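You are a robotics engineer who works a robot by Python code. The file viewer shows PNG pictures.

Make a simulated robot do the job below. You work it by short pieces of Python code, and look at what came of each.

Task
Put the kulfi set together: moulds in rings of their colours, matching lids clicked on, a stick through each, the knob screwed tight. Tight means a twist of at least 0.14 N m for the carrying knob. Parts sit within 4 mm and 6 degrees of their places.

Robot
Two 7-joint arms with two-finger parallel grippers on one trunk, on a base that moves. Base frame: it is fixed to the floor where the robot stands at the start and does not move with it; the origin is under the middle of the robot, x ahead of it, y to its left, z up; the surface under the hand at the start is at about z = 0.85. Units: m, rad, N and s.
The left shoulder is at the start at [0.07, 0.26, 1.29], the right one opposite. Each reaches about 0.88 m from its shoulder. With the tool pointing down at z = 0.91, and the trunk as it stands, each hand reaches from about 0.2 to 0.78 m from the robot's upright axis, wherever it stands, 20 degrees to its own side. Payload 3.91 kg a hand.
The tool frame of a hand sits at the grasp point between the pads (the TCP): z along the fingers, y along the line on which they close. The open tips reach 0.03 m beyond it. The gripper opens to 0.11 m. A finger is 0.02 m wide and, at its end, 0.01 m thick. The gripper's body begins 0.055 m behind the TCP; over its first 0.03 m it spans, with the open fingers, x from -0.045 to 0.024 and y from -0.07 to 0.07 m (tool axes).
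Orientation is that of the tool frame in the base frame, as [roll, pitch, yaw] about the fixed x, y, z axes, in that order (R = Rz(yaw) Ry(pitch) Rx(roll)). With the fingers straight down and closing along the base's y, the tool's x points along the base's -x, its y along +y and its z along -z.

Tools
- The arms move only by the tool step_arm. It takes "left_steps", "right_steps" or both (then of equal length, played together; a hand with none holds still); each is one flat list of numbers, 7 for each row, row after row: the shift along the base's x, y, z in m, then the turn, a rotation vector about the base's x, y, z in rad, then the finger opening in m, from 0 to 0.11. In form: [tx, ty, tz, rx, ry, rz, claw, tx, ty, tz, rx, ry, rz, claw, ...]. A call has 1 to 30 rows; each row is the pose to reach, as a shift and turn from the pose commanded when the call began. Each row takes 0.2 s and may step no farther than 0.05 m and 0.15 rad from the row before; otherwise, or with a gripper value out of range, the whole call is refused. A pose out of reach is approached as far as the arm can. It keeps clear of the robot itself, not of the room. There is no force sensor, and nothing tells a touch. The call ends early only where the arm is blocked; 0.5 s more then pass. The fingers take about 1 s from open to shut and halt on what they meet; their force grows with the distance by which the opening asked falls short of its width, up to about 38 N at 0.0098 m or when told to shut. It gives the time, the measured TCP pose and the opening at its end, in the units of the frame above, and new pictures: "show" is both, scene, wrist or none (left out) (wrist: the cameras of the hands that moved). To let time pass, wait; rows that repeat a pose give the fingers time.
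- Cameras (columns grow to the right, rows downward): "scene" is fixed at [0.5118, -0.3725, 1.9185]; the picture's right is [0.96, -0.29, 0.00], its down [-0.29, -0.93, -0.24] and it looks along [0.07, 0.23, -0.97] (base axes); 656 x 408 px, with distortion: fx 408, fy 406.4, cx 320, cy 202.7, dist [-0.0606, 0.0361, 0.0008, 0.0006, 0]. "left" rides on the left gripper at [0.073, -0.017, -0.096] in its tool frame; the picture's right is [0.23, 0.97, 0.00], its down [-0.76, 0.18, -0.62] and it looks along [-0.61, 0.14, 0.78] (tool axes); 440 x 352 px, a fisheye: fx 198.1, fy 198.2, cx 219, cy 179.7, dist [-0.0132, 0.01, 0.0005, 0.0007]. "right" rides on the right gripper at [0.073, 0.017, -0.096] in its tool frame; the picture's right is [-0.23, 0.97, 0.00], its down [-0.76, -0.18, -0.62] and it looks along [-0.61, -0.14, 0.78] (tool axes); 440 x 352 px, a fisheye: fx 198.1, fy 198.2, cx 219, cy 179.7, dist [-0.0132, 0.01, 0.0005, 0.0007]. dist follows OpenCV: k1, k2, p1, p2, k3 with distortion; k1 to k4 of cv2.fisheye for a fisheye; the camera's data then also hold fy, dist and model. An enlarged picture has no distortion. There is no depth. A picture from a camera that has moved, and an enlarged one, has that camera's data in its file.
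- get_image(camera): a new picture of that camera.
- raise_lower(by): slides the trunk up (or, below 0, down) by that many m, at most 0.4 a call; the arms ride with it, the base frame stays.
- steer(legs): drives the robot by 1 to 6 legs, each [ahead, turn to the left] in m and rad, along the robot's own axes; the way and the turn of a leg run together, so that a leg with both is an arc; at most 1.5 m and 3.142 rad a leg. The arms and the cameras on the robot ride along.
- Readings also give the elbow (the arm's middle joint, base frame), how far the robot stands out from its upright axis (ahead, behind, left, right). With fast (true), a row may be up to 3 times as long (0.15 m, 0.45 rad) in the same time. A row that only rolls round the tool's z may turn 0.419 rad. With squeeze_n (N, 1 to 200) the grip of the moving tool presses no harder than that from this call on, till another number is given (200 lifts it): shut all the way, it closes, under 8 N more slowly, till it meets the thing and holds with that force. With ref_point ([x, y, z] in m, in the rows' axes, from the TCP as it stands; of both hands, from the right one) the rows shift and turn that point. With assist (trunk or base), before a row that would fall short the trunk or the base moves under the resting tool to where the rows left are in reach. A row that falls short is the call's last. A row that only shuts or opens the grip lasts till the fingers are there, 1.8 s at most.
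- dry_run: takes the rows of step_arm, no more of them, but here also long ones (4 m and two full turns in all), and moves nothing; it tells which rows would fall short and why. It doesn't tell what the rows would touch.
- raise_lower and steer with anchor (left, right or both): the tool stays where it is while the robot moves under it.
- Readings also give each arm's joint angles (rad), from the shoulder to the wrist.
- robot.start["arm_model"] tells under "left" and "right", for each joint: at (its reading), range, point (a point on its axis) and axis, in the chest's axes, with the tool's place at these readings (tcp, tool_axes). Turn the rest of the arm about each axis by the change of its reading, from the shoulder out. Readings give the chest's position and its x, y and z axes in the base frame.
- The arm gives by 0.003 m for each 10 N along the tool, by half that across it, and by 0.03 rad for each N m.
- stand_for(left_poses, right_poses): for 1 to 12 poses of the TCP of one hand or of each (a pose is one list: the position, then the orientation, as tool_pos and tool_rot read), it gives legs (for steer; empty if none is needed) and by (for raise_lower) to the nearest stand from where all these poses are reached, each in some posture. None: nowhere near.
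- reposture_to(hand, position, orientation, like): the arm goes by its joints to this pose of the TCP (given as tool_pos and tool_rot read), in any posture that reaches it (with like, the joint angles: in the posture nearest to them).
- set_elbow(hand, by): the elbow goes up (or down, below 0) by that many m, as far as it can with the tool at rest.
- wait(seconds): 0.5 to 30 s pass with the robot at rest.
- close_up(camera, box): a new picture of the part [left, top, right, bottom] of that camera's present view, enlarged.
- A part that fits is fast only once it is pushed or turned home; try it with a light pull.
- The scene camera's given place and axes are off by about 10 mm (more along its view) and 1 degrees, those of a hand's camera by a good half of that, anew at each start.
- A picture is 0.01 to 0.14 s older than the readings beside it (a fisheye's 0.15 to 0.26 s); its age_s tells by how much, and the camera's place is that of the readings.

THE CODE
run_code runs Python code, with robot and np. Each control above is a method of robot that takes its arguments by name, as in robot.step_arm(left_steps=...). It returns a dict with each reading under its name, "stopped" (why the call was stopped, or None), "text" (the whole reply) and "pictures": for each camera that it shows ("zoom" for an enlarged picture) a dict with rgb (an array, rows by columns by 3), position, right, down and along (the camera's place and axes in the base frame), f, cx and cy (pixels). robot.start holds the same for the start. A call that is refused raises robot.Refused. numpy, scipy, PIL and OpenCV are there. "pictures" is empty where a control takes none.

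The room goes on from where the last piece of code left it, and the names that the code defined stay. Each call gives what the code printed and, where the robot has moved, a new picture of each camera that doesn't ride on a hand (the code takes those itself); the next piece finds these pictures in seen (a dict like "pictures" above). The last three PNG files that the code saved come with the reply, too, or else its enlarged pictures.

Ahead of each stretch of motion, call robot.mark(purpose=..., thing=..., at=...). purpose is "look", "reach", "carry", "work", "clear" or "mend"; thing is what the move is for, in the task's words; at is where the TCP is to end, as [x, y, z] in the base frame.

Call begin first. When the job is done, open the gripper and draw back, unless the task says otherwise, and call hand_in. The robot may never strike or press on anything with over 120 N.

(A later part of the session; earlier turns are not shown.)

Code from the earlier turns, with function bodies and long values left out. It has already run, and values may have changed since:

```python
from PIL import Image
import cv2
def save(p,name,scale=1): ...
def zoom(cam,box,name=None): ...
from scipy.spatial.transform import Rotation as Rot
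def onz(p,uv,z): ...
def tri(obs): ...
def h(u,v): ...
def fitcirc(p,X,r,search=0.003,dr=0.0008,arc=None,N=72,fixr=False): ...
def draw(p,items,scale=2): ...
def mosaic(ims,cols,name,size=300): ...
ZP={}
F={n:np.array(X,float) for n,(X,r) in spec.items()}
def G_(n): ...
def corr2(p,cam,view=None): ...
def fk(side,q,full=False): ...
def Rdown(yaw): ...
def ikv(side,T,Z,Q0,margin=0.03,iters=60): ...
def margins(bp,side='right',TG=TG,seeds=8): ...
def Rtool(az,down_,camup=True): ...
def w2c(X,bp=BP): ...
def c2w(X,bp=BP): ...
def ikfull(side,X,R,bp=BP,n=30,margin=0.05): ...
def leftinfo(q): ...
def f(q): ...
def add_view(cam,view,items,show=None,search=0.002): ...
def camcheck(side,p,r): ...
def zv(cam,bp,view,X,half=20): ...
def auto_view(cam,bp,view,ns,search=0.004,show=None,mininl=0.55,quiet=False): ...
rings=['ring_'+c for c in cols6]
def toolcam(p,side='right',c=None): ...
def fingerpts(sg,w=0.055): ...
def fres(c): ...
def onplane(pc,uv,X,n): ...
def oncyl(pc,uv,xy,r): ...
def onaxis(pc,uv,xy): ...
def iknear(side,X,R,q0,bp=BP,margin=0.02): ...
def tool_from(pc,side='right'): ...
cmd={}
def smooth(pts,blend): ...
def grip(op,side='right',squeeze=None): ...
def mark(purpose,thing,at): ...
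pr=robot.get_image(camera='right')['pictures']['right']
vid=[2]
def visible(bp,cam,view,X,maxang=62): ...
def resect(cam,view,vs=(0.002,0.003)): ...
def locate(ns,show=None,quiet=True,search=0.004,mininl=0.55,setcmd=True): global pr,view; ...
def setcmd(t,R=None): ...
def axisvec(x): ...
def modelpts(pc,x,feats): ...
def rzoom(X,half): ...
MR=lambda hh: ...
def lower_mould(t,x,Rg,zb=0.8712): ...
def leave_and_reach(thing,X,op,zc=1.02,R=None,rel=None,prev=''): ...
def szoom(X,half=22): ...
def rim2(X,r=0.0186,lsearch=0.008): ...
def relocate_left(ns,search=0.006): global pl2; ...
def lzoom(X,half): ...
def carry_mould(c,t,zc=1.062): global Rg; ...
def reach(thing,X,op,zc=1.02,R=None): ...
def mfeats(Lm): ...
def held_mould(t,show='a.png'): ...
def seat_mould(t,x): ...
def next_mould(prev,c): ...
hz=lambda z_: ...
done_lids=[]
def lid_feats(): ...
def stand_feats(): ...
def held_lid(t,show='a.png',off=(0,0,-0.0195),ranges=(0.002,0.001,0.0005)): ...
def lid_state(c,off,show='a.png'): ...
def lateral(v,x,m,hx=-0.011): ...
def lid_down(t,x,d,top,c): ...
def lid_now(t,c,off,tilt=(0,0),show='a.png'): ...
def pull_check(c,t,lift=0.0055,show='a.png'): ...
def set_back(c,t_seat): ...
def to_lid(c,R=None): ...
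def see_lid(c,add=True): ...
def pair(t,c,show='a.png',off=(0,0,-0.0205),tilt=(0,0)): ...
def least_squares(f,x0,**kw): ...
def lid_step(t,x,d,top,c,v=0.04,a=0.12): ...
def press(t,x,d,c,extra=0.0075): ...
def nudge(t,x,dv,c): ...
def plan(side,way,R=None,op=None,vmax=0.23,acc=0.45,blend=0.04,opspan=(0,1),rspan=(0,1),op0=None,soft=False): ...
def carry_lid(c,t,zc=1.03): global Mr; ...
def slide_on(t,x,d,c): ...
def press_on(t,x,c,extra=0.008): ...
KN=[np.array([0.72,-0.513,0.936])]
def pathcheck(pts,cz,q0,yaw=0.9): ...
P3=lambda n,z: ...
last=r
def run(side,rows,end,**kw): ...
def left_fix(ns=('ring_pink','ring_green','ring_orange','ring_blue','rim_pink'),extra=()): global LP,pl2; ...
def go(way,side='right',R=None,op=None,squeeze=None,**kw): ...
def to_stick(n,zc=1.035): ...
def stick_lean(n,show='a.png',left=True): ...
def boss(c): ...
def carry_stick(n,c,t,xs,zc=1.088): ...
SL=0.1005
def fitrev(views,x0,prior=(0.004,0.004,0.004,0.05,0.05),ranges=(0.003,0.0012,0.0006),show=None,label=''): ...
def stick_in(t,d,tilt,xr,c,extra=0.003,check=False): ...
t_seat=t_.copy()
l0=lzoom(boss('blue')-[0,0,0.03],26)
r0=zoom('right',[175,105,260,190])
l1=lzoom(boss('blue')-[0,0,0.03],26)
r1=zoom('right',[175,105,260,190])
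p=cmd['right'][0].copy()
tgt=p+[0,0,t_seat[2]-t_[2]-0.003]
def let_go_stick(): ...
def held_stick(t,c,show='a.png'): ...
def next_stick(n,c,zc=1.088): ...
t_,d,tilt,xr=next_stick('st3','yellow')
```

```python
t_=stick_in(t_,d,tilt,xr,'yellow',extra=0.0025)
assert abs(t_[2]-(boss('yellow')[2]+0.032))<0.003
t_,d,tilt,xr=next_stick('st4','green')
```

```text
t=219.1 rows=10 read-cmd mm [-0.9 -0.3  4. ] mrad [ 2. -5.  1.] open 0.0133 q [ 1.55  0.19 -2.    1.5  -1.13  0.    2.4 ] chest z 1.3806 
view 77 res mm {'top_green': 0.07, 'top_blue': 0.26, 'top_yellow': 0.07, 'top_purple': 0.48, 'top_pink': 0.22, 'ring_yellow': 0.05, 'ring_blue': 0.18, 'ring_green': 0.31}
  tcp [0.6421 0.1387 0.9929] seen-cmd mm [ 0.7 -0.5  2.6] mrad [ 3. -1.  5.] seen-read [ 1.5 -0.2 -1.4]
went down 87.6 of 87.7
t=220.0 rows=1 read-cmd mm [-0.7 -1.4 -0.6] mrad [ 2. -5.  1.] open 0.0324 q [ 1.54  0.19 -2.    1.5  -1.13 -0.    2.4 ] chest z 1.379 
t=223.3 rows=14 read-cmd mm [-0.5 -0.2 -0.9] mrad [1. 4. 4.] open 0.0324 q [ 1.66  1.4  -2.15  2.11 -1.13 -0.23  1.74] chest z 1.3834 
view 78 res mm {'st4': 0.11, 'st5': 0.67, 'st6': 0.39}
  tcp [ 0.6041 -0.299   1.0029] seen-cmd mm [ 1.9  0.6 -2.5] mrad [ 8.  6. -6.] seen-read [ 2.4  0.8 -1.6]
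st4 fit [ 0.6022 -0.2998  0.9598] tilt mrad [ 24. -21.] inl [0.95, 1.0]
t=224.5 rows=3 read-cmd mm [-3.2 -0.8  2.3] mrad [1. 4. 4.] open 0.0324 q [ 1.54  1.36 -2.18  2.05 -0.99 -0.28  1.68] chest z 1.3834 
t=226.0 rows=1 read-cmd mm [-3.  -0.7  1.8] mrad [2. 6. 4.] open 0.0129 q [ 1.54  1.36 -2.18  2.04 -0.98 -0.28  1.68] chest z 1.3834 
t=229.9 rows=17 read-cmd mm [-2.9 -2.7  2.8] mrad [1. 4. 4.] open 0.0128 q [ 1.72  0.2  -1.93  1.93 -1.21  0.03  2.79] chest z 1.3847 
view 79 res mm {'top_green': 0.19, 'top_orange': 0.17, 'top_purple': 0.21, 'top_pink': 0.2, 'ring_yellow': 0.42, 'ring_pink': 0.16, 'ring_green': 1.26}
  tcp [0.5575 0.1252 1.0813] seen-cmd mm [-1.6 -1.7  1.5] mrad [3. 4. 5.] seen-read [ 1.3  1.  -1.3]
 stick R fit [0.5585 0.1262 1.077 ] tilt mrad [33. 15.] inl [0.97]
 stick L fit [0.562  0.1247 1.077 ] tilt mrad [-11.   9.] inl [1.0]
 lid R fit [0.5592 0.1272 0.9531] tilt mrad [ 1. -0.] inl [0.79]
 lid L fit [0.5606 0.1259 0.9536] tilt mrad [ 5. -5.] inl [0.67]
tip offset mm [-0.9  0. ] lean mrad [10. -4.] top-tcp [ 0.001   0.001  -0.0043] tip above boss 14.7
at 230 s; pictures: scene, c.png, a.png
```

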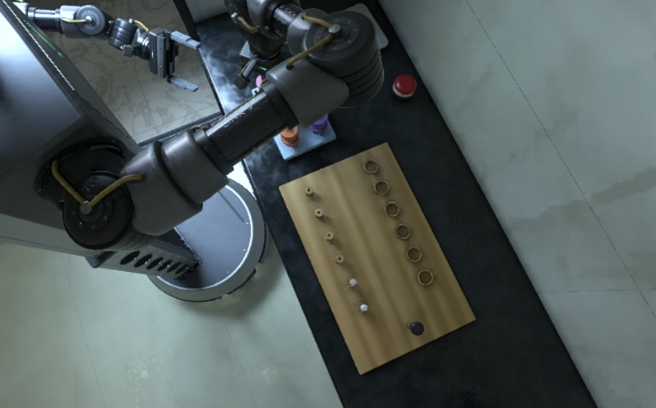

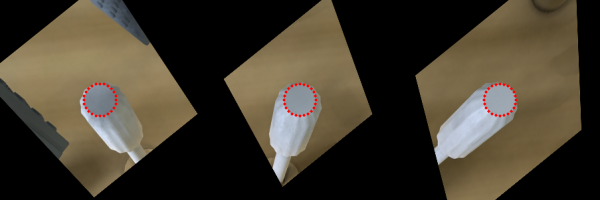

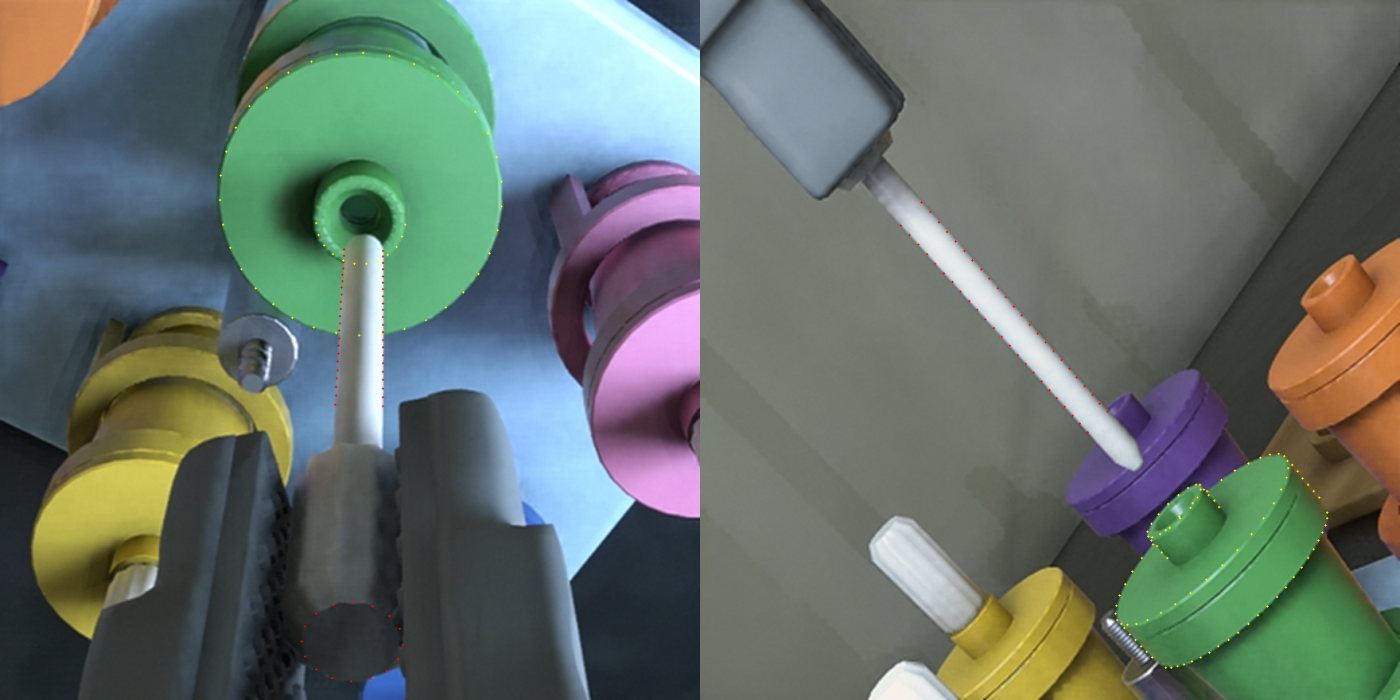

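```python
for n in ('st5','st6'):
    f=fitcirc(szoom(F[n]),F[n],0.00485,search=0.005,dr=0.0002); print(n,((f['c']-F[n])*1000).round(1),f['inl'])
    if f['inl']>0.6: F[n]=f['c']
t_=stick_in(t_,d,tilt,xr,'green',extra=0.0025)
assert abs(t_[2]-(boss('green')[2]+0.033))<0.003
t_,d,tilt,xr=next_stick('st5','purple')
```

```text
st5 [-0.1 -0.1  0. ] 0.875
st6 [ 1.5 -1.5  0. ] 0.9444444444444444
t=232.3 rows=10 read-cmd mm [-0.8  1.   3.5] mrad [3. 0. 3.] open 0.0128 q [ 1.55  0.17 -2.02  1.8  -1.13 -0.12  2.69] chest z 1.3837 
view 80 res mm {'top_green': 0.23, 'top_orange': 0.05, 'top_purple': 0.28, 'top_pink': 0.13, 'ring_yellow': 0.18, 'ring_pink': 0.09, 'ring_green': 0.11}
  tcp [0.5579 0.1262 0.9953] seen-cmd mm [0.2 0.7 3.3] mrad [3. 3. 5.] seen-read [ 1.  -0.3 -0.2]
went down 86.0 of 86.8
t=233.5 rows=1 read-cmd mm [-0.9 -1.1  0.5] mrad [ 1. -2.  3.] open 0.032 q [ 1.55  0.17 -2.03  1.8  -1.12 -0.13  2.69] chest z 1.3855 
t=236.9 rows=15 read-cmd mm [ 0.7 -0.1 -1.4] mrad [3. 0. 3.] open 0.032 q [ 1.72  1.56 -2.18  1.99 -1.15 -0.18  1.47] chest z 1.3838 
view 81 res mm {'st5': 0.01, 'st6': 0.01}
  tcp [ 0.6108 -0.3668  1.0043] seen-cmd mm [ 1.  -1.5 -1.1] mrad [1. 1. 2.] seen-read [ 0.2 -1.4  0.3]
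st5 fit [ 0.6102 -0.3651  0.9586] tilt mrad [ 20. -14.] inl [0.86, 0.57]
t=238.0 rows=3 read-cmd mm [-0.6  2.1  1.1] mrad [ 1. -2.  3.] open 0.032 q [ 1.61  1.49 -2.24  1.93 -0.97 -0.2   1.46] chest z 1.3838 
t=240.0 rows=1 read-cmd mm [-0.6  2.1  0.8] mrad [3. 0. 3.] open 0.0133 q [ 1.61  1.49 -2.24  1.93 -0.97 -0.2   1.45] chest z 1.3838 
t=243.8 rows=17 read-cmd mm [-2.4  1.1  1. ] mrad [4. 2. 3.] open 0.0132 q [ 1.74  0.4  -1.99  1.79 -1.19  0.08  2.46] chest z 1.3827 
view 82 res mm {'top_green': 0.15, 'top_blue': 0.6, 'top_yellow': 0.19, 'top_orange': 0.08, 'top_purple': 0.1, 'top_pink': 0.22, 'ring_orange': 0.73, 'ring_yellow': 0.18, 'ring_pink': 0.19, 'ring_blue': 0.08, 'ring_purple': 0.97}
  tcp [0.6529 0.0675 1.0792] seen-cmd mm [-0.2  1.4  0.3] mrad [2. 4. 5.] seen-read [ 2.1  0.4 -0.6]
 stick R fit [0.6522 0.066  1.0749] tilt mrad [39. 19.] inl [0.97]
 stick L fit [0.6554 0.064  1.0749] tilt mrad [-8. 12.] inl [0.85]
 lid R fit [0.6532 0.066  0.953 ] tilt mrad [0. 1.] inl [0.73]
 lid L fit [0.6534 0.0649 0.9536] tilt mrad [ 2. -4.] inl [0.56]
tip offset mm [-1.5  0.5] lean mrad [12. -0.] top-tcp [-0.0007 -0.0015 -0.0043] tip above boss 13.6
at 244 s; pictures: scene, c.png, a.png
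```

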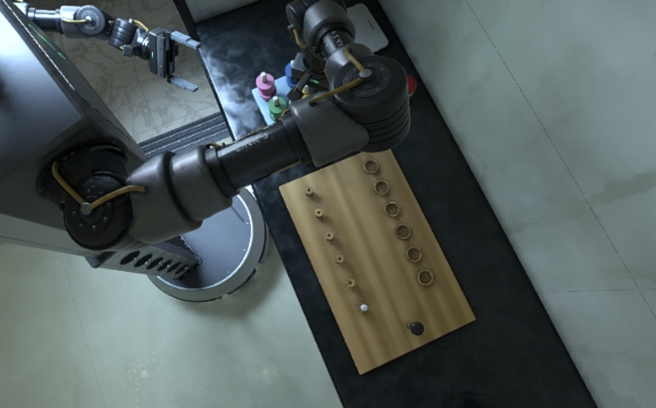

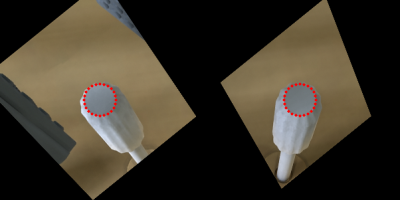

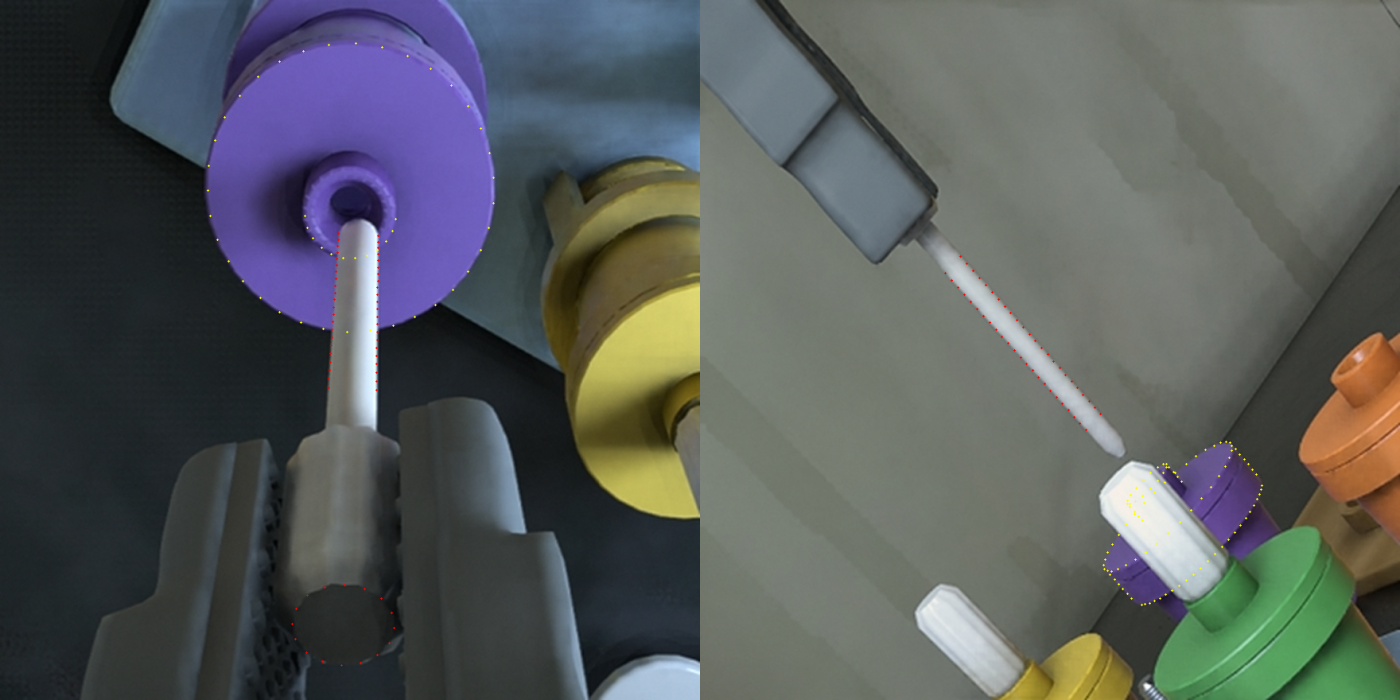

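```python
t_=stick_in(t_,d*0.85,tilt,xr,'purple',extra=0.0025)
assert abs(t_[2]-(boss('purple')[2]+0.033))<0.003
let_go_stick()
t_,R_=to_stick('st6',zc=1.045)
kq3=rzoom(KN[0]-[0,0,0.035],40); pr_k=(pr,view)
xs=stick_lean('st6',show=None)
t_,R_=carry_stick('st6','orange',t_,xs)
d,tilt,xr=held_stick(t_,'orange')
```

```text
t=246.1 rows=10 read-cmd mm [-2.4 -0.1  5.8] mrad [ 2. -4.  3.] open 0.0132 q [ 1.58  0.36 -2.06  1.67 -1.08 -0.04  2.38] chest z 1.3844 
view 83 res mm {'top_green': 0.18, 'top_yellow': 0.24, 'top_orange': 0.2, 'top_purple': 0.59, 'top_pink': 0.44, 'ring_orange': 0.72, 'ring_yellow': 0.13, 'ring_pink': 0.14, 'ring_blue': 0.03}
  tcp [0.6536 0.068  0.9951] seen-cmd mm [0.2 1.  4.1] mrad [4. 2. 5.] seen-read [ 2.6  1.  -1.7]
went down 84.1 of 85.7
t=246.9 rows=1 read-cmd mm [-0.2  0.2  1.7] mrad [ 2. -4.  5.] open 0.0324 q [ 1.57  0.36 -2.06  1.67 -1.08 -0.05  2.38] chest z 1.3849 
t=250.8 rows=15 read-cmd mm [ 0.2 -1.5 -0.5] mrad [-0. -0.  3.] open 0.0324 q [ 1.72  1.66 -2.14  1.83 -1.16 -0.12  1.23] chest z 1.3867 
view 84 res mm {'st6': 0.0}
  tcp [ 0.6157 -0.4316  1.0057] seen-cmd mm [ 0.2 -2.1  0.3] mrad [-0.  1.  4.] seen-read [-0.  -0.6  0.8]
st6 fit [ 0.6163 -0.429   0.9578] tilt mrad [ 2. -2.] inl [0.79, 0.4]
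t=252.2 rows=4 read-cmd mm [-1.8  3.   1. ] mrad [-0. -0.  3.] open 0.0324 q [ 1.62  1.58 -2.24  1.78 -0.96 -0.12  1.24] chest z 1.3867 
t=254.3 rows=1 read-cmd mm [-1.2  2.7  0.6] mrad [-2. -3.  8.] open 0.0137 q [ 1.61  1.58 -2.24  1.78 -0.96 -0.13  1.24] chest z 1.3867 
right hand would fall short: row 12, 13, 14, 15, 16, 17, 18 (row 12: joint 1, 2 at its end (1 is at the shoulder); short by 0.013 m and 0.0 rad; another posture of the arm reaches the last pose; with assist the robot looks for a place from which the rows are in reach)
Traceback (most recent call last):
  File "code96", line 7, in <module>
    t_,R_=carry_stick('st6','orange',t_,xs)
          ~~~~~~~~~~~^^^^^^^^^^^^^^^^^^^^^^
  File "code87", line 17, in carry_stick
    go([np.r_[G[:2],zc],np.r_[B[:2],zc+0.004],B+[0,0,0.118]],blend=[0.075,0.012],soft=True)
    ~~^^^^^^^^^^^^^^^^^^^^^^^^^^^^^^^^^^^^^^^^^^^^^^^^^^^^^^^^^^^^^^^^^^^^^^^^^^^^^^^^^^^^^
  File "code83", line 5, in go
    if 'every row is in reach' not in tx: print(tx); raise RuntimeError('dry run')
                                                     ^^^^^^^^^^^^^^^^^^^^^^^^^^^^^
RuntimeError: dry run
at 254 s; pictures: scene, c.png
```

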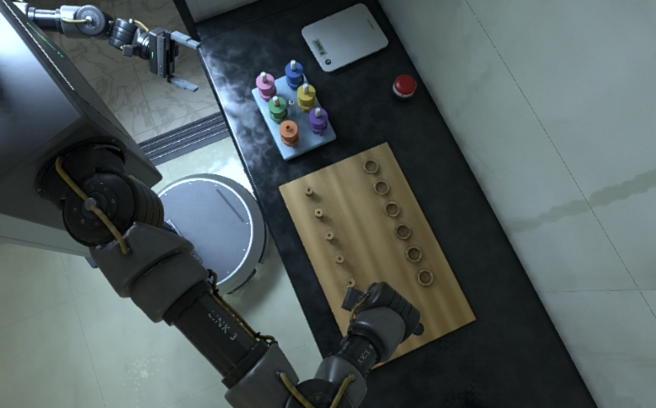

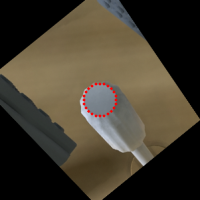

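```python
p=cmd['right'][0].copy(); B=boss('orange')
for way in ([np.r_[p[:2],1.035],np.array([0.645,-0.2,1.055]),np.r_[B[:2]+[0.015,-0.06],1.091],np.r_[B[:2],1.092],B+[0,0,0.118]],):
    rows,end=plan('right',way,blend=[0.03,0.1,0.04,0.012],soft=True)
    tx=robot.dry_run(right_steps=[float(v) for v in rows.ravel()])['text']; print(tx)
print((rows[:,:3]+p).round(3))
```

```text
every row is in reach
[[ 0.616 -0.429  0.973]
 [ 0.616 -0.429  0.998]
 [ 0.618 -0.415  1.033]
 [ 0.623 -0.372  1.04 ]
 [ 0.629 -0.329  1.044]
 [ 0.634 -0.285  1.048]
 [ 0.636 -0.242  1.052]
 [ 0.634 -0.199  1.058]
 [ 0.628 -0.156  1.064]
 [ 0.618 -0.114  1.071]
 [ 0.605 -0.073  1.079]
 [ 0.592 -0.032  1.086]
 [ 0.581  0.005  1.091]
 [ 0.575  0.029  1.092]
 [ 0.571  0.044  1.092]
 [ 0.569  0.051  1.088]
 [ 0.569  0.053  1.083]
 [ 0.569  0.053  1.079]]
at 254 s; pictures: scene
```

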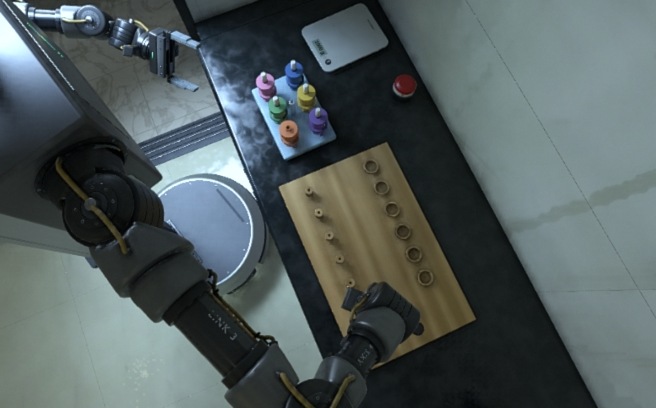

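```python
mark('carry','stick',B+[0,0,0.033])
go([np.r_[p[:2],1.048],np.array([0.655,-0.2,1.058]),np.r_[B[:2]+[0.015,-0.06],1.091],np.r_[B[:2],1.092],B+[0,0,0.118]],blend=[0.03,0.1,0.04,0.012],soft=True)
t_,R_=locate([l for l in done_lids]+rings,mininl=0.45)
d,tilt,xr=held_stick(t_,'orange')
```

```text
t=258.9 rows=18 read-cmd mm [-1.5  2.1  1.1] mrad [1. 3. 5.] open 0.0134 q [ 1.74  0.38 -1.96  2.1  -1.22 -0.02  2.77] chest z 1.3812 
view 85 res mm {'top_green': 0.1, 'top_yellow': 0.1, 'top_orange': 0.23, 'top_pink': 0.22, 'ring_orange': 0.18, 'ring_pink': 0.08, 'ring_green': 0.12}
  tcp [0.569  0.0569 1.0802] seen-cmd mm [0.1 3.5 0.7] mrad [-0.  5.  7.] seen-read [ 1.6  1.4 -0.4]
 stick R fit [0.5677 0.0547 1.0757] tilt mrad [29. 17.] inl [0.97]
 stick L fit [0.5694 0.0533 1.0757] tilt mrad [-4.  7.] inl [1.0]
 lid R fit [0.5687 0.0534 0.9534] tilt mrad [-1. -1.] inl [0.75]
 lid L fit [0.5701 0.0521 0.9537] tilt mrad [ 5. -4.] inl [0.72]
tip offset mm [-1.4  1.3] lean mrad [ 5. -0.] top-tcp [-0.0013 -0.0023 -0.0044] tip above boss 13.8
at 259 s; pictures: scene, a.png
```

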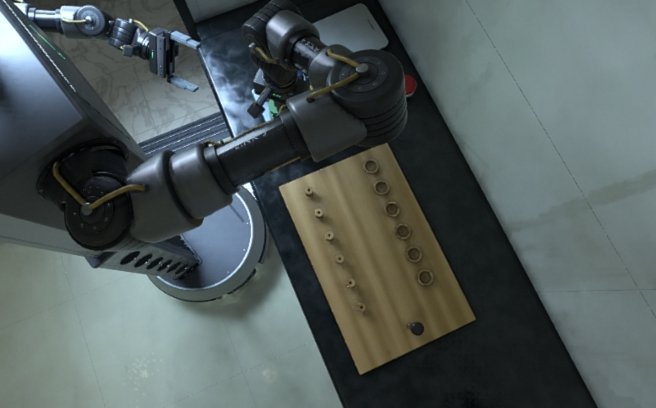

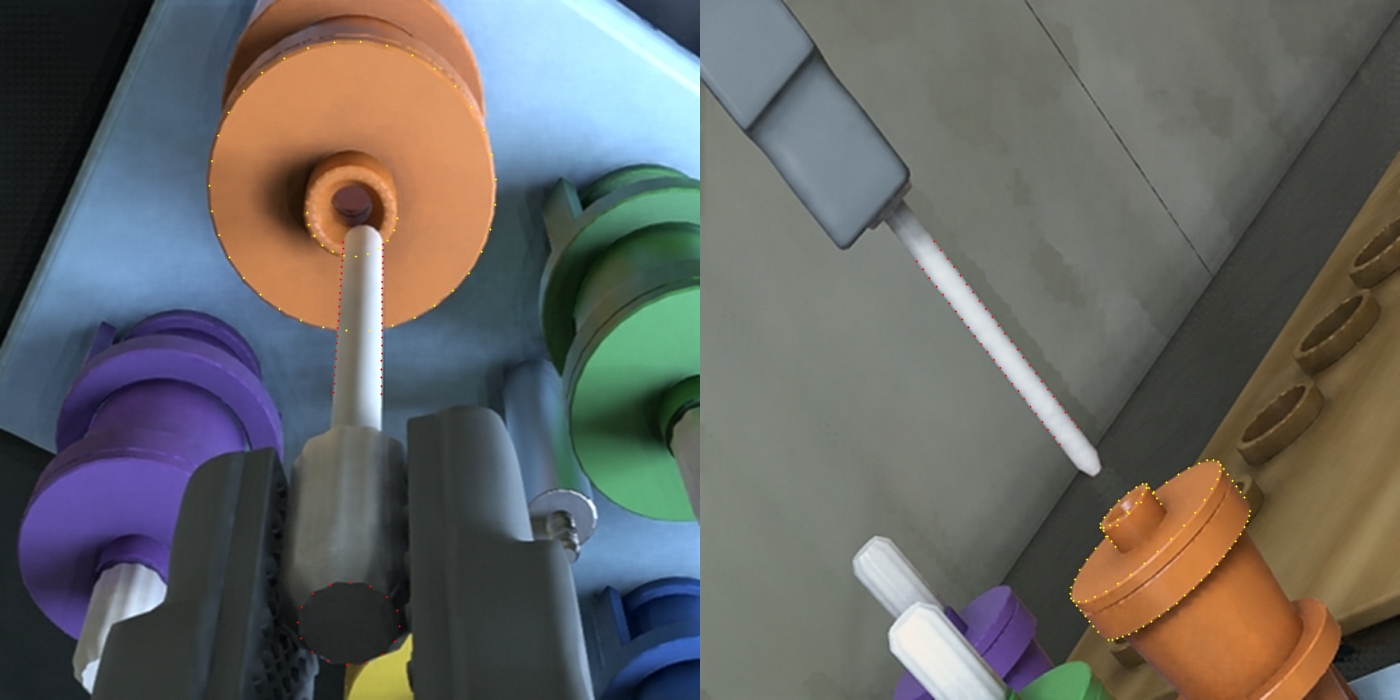

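```python
t_=stick_in(t_,d*0.8,tilt,xr,'orange',extra=0.0025)
assert abs(t_[2]-(boss('orange')[2]+0.033))<0.003
kr=corr2(ZP['right','knob'],'right',0); ks=szoom(KN[0],14)
save(kq3,'a.png',2); save(kr,'b.png',2); save(ks,'c.png',1.5)
```

```text
t=261.2 rows=10 read-cmd mm [-1.5 -0.4  4. ] mrad [-1.  0.  7.] open 0.0134 q [ 1.55  0.35 -2.04  1.96 -1.14 -0.2   2.65] chest z 1.386 
view 86 res mm {'top_green': 0.03, 'top_orange': 0.47, 'ring_orange': 0.24, 'ring_pink': 0.12, 'ring_purple': 0.19, 'ring_green': 0.14}
  tcp [0.5699 0.0556 0.995 ] seen-cmd mm [ 0.1 -0.3  3.2] mrad [-1.  4.  6.] seen-read [ 1.6  0.1 -0.8]
went down 85.1 of 85.9
at 261 s; pictures: scene, a.png, b.png, c.png
```

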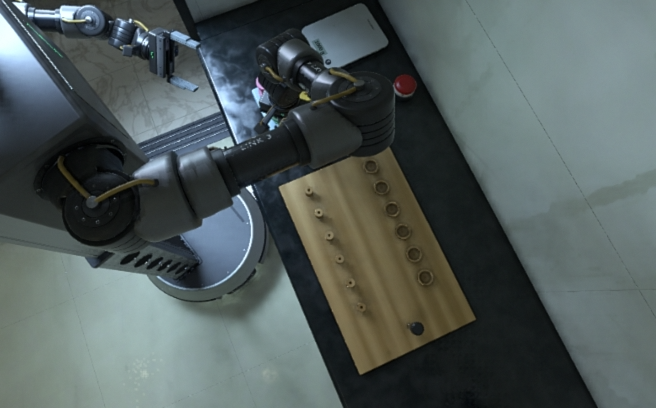

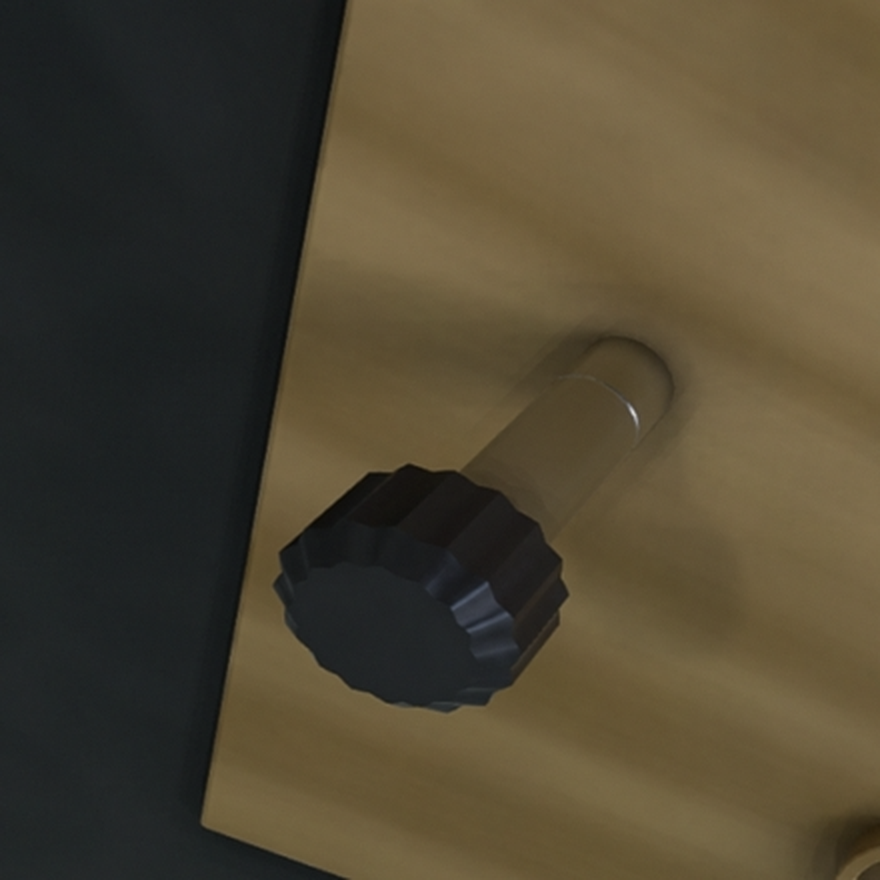

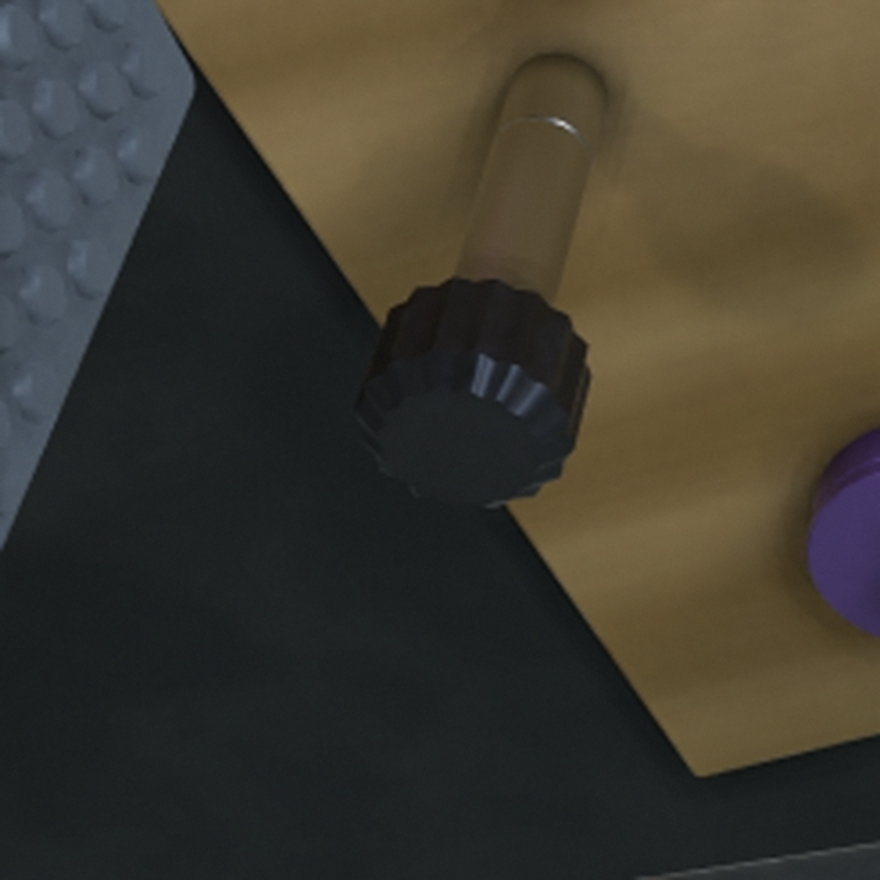

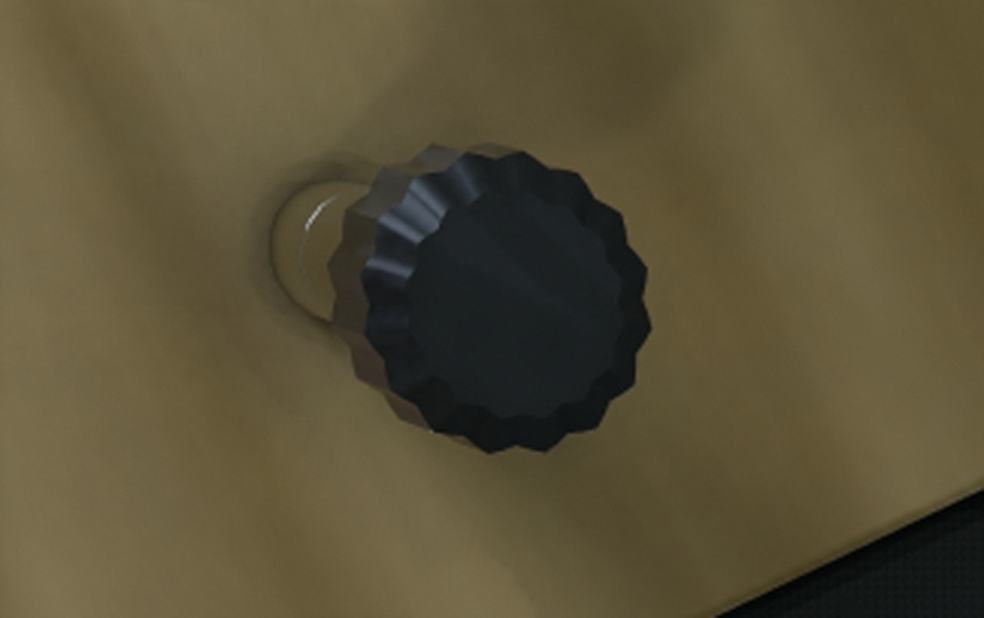

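```python
hs=lambda u,v:((u+0.5)/1.5-0.5,(v+0.5)/1.5-0.5)
KT,e=tri([(ks,hs(516,303)),(kr,h(462,447)),(kq3,h(385,634))]); print(KT,e)
print('base',onz(ks,hs(342,253),0.8563))
print('rib tip',np.linalg.norm(onz(ks,hs(651,327),KT[2]-0.004)[:2]-KT[:2]),np.linalg.norm(onz(ks,hs(490,453),KT[2]-0.004)[:2]-KT[:2]),'top r',np.linalg.norm(onz(ks,hs(622,300),KT[2])[:2]-KT[:2]))
print('head bottom',oncyl(kr,h(494,280),KT,0.0155),'shoulder',oncyl(kr,h(470,352),KT,0.0155),'seam',oncyl(kr,h(550,119),KT,0.0078),'foot',oncyl(kr,h(560,55),KT,0.0078))
print('head bottom',oncyl(kq3,h(500,492),KT,0.0155),'shoulder',oncyl(kq3,h(447,548),KT,0.0155),'seam',oncyl(kq3,h(612,392),KT,0.0078),'foot',oncyl(kq3,h(655,352),KT,0.0078))
print(F['ring_stud'],F['top_green'],F['top_yellow'])
print(last['text'])
```

```text
[ 0.7216 -0.5128  0.9415] [0.0002 0.0002 0.0003]
base [ 0.7218 -0.5134  0.8563]
rib tip 0.015649808561519353 0.01595854122239542 top r 0.01141107224944101
head bottom [ 0.7076 -0.5061  0.9217] shoulder [ 0.7074 -0.5066  0.9377] seam [ 0.7148 -0.5089  0.8732] foot [ 0.7143 -0.5101  0.8564]
head bottom [ 0.7061 -0.5119  0.9216] shoulder [ 0.7061 -0.5117  0.9374] seam [ 0.7138 -0.5118  0.874 ] foot [ 0.7139 -0.5113  0.8557]
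[0.6001 0.1338 0.9327] [0.5591 0.1269 0.9537] [0.6424 0.1396 0.9537]
time: 261.2
left_tool_pos: [0.3647, 0.2771, 1.006]
left_tool_rot: [-1.553, -0.599, -2.335]
left_opening: 0.1099
left_joint angles: [-0.213, 0.7, -0.492, 1.988, -0.428, 0.358, 2.534]
left_elbow: [-0.0538, 0.4875, 1.0864]
right_tool_pos: [0.5683, 0.0555, 0.9958]
right_tool_rot: [-3.141, -0.001, -2.235]
right_opening: 0.0134
right_joint angles: [1.548, 0.353, -2.037, 1.96, -1.138, -0.195, 2.651]
right_elbow: [0.6565, -0.1364, 1.3639]
right joints allow a turn about the tool's z of: [0.349, -5.76]
trunk travel left (down, up): [-0.893, 0.047]
robot x, y, heading: [0.1116, 0.0236, 0.41]
stands out: [0.495, 0.284, 0.575, 0.436]
chest position: [0.1116, 0.0226, 1.386]
chest axes: [[0.9152, 0.4029, 0.0006], [-0.4029, 0.9152, -0.0002], [-0.0007, 0.0, 1.0]]
at 261 s; pictures: none, as the robot has not moved
```

```python
BP=(0.112,0.023,0.414,1.385)
Rl=Rot.from_euler('xyz',last['left_tool_rot']); ql=np.array(last['left_joint angles'])
Gp=np.r_[F['ring_pink'][:2],0.899]
def left_goal(az,dn,roll):
    R=Rtool(az,dn)*Rot.from_euler('z',roll); z_=R.as_matrix()[:,2]; return Gp-z_*0.021,R
print('present roll',(Rtool(np.arctan2(-0.665,0.745),-0.048).inv()*Rl).as_rotvec())
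for az,dn,roll in [(0.146,0.45,0),(0.146,0.6,0),(0.0,0.45,0),(-0.2,0.45,0),(-0.2,0.3,0),(0.146,0.3,0),(0.146,0.7,np.pi),(-0.1,0.7,np.pi)]:
    X,R=left_goal(az,dn,roll); q=ql.copy(); p0=np.array(last['left_tool_pos']); rv=(R*Rl.inv()).as_rotvec()
    for u in np.linspace(0,1,12)[1:]: q,e=iknear('left',p0+(X-p0)*u,Rot.from_rotvec(rv*u)*Rl,q,bp=BP)
    pts=c2w(fk('left',q,True)[2],BP)
    dr=robot.dry_run(left_steps=[float(v) for v in np.r_[X-p0,rv,0.06]])['text']
    print((az,dn,round(roll,1)),q.round(2),round(e,4),'elbow',pts[3].round(2),'wrist',pts[5].round(2),'|',dr[:200])
```

```text
present roll [-0.0396 -0.0183  0.9708]
(0.146, 0.45, 0) [-0.28 -0.29 -0.42  1.7   0.25 -0.37  2.75] 0.0 elbow [0.05 0.15 1.03] wrist [0.36 0.17 0.99] | every row is in reach
(0.146, 0.6, 0) [-0.25 -0.33 -0.44  1.75  0.37 -0.58  2.65] 0.0 elbow [0.07 0.14 1.04] wrist [0.38 0.18 1.02] | every row is in reach
(0.0, 0.45, 0) [-0.23 -0.16 -0.44  1.73  0.11 -0.46  2.87] 0.0 elbow [0.05 0.2  1.02] wrist [0.36 0.2  0.99] | every row is in reach
(-0.2, 0.45, 0) [-0.14  0.   -0.47  1.75 -0.12 -0.5   3.08] 0.0 elbow [0.05 0.27 1.01] wrist [0.36 0.24 0.99] | every row is in reach
(-0.2, 0.3, 0) [-0.16  0.01 -0.45  1.67 -0.14 -0.26  3.07] 0.0 elbow [0.04 0.27 1.01] wrist [0.35 0.24 0.96] | every row is in reach
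(0.146, 0.3, 0) [-0.29 -0.26 -0.4   1.63  0.16 -0.14  2.81] 0.0 elbow [0.05 0.16 1.03] wrist [0.35 0.17 0.96] | every row is in reach
(0.146, 0.7, 3.1) [ 0.34  0.17 -1.4   1.72  0.96 -1.04  0.22] 0.0 elbow [0.18 0.37 1.03] wrist [0.39 0.18 1.03] | every row is in reach
(-0.1, 0.7, 3.1) [ 0.29  0.29 -1.19  1.8   0.36 -0.95  0.43] 0.0 elbow [0.15 0.41 1.03] wrist [0.39 0.22 1.03] | every row is in reach
at 261 s; pictures: scene
```

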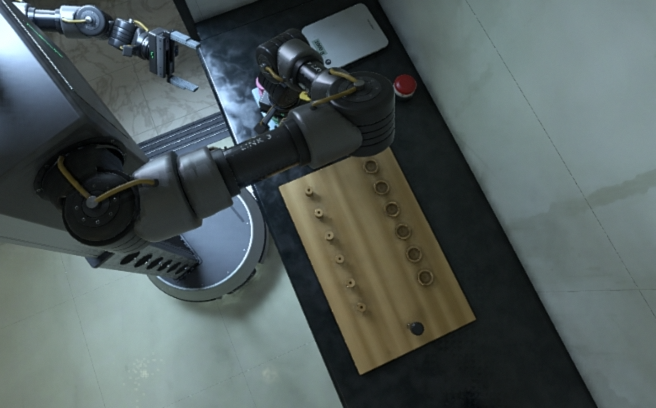

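```python
def plan(side,way,R=None,op=None,vmax=0.23,acc=0.45,blend=0.04,opspan=(0,1),rspan=(0,1),op0=None,soft=False):
    p0,R0,o0=cmd[side]; R=R0 if R is None else R; op=o0 if op is None else op
    path=smooth([p0]+list(way),blend); s=np.r_[0,np.cumsum(np.linalg.norm(np.diff(path,axis=0),axis=1))]; L=s[-1]
    rv=(R*R0.inv()).as_rotvec()
    g=np.linspace(0,L,2001); gm=0.5*(g[1:]+g[:-1])
    v=np.minimum(vmax,np.minimum(np.sqrt(2*acc*gm),np.sqrt(2*acc*(L-gm))))
    if soft: v=np.minimum(v,0.014+2.6*(L-gm))
    tt=np.r_[0,np.cumsum(np.diff(g)/np.maximum(v,1e-9))]; T=tt[-1]
    n=max(1,int(np.ceil(T/0.2-1e-6)),int(np.ceil(np.linalg.norm(rv)*1.125/0.145/(rspan[1]-rspan[0]))))
    rows=[]
    for k in range(1,n+1):
        d=np.interp(T*k/n,tt,g); p=np.array([np.interp(d,s,path[:,i]) for i in range(3)])
        u=np.clip((k/n-rspan[0])/(rspan[1]-rspan[0]),0,1); u=0.75*u+0.25*(3*u*u-2*u**3)
        w=np.clip((k/n-opspan[0])/(opspan[1]-opspan[0]),0,1)
        rows.append(np.r_[p-p0,rv*u,o0+(op-o0)*w])
    return np.array(rows),[np.array(way[-1],float),R,op]
let_go_stick()
p=cmd['right'][0].copy(); mark('reach','knob',KT+[0,0,0.011])
go([np.r_[p[:2],1.055],np.r_[KT[:2],1.04],KT+[0,0,0.055]],R=Rdown(3.62),op=0.052,blend=[0.03,0.035],opspan=(0.35,0.85),rspan=(0.1,0.97))
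pr=robot.get_image(camera='right')['pictures']['right']; save(pr,'b.png',2)
vid[0]+=1; view=vid[0]
q=rzoom(KT-[0,0,0.02],40); save(q,'a.png',2)
q2=szoom(F['ring_stud'],48); save(q2,'c.png',1.5)
```

```text
t=262.1 rows=1 read-cmd mm [-2.3 -0.5  0.1] mrad [-1. -3.  4.] open 0.0323 q [ 1.54  0.35 -2.04  1.96 -1.13 -0.2   2.65] chest z 1.3858 
t=267.6 rows=25 read-cmd mm [-1.8 -2.2 -0.8] mrad [-1. -0.  8.] open 0.0511 q [ 1.66  1.41 -2.24  1.18 -1.03  0.23 -1.81] chest z 1.3828
at 268 s; pictures: scene, b.png, a.png, c.png
```

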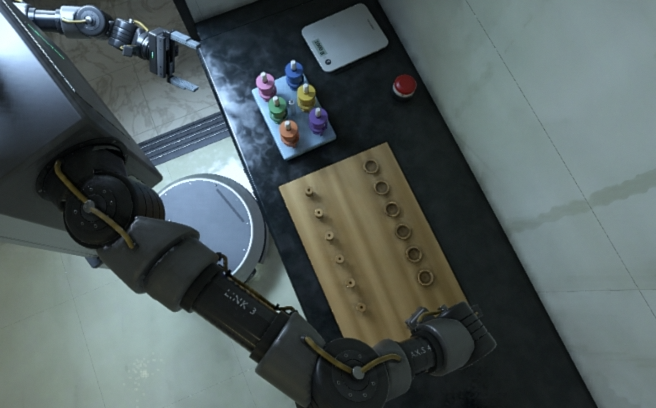

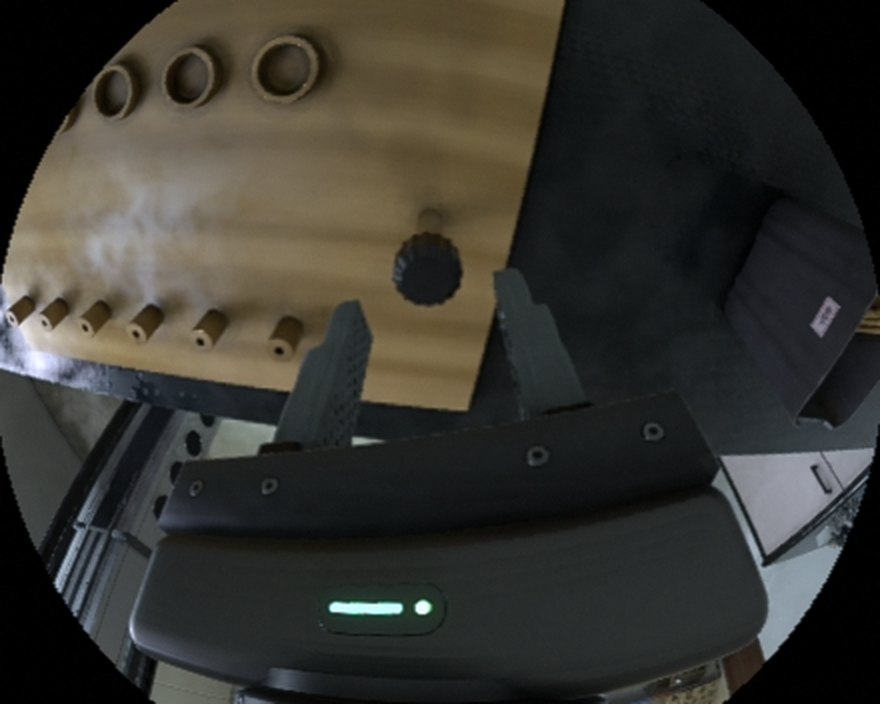

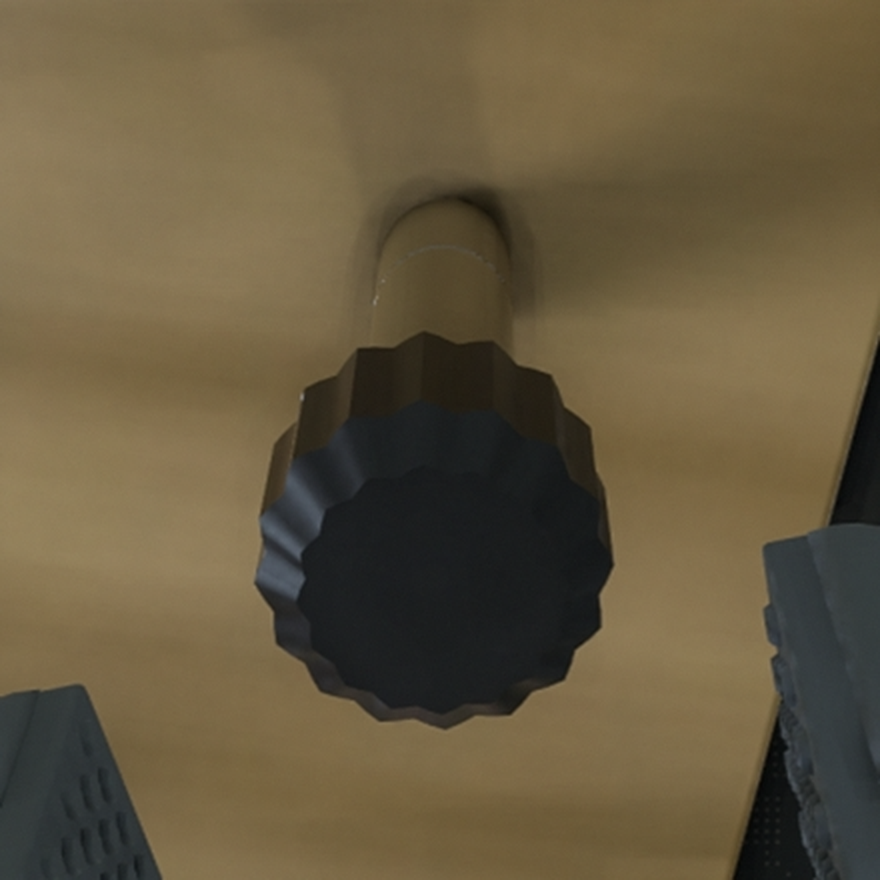

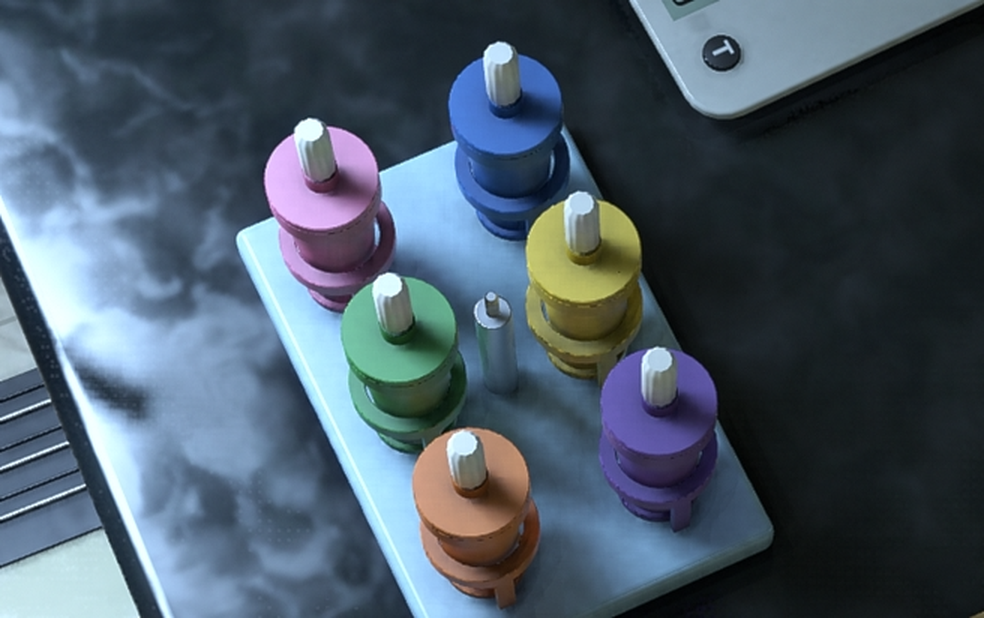

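```python
ps=robot.get_image(camera='scene')['pictures']['scene']; save(ps,'a.png',2)
pr=robot.get_image(camera='right')['pictures']['right']; save(pr,'b.png',2)
pl_=robot.get_image(camera='left')['pictures']['left']; save(pl_,'c.png',2)
```

```text
at 268 s; pictures: a.png, b.png, c.png
```

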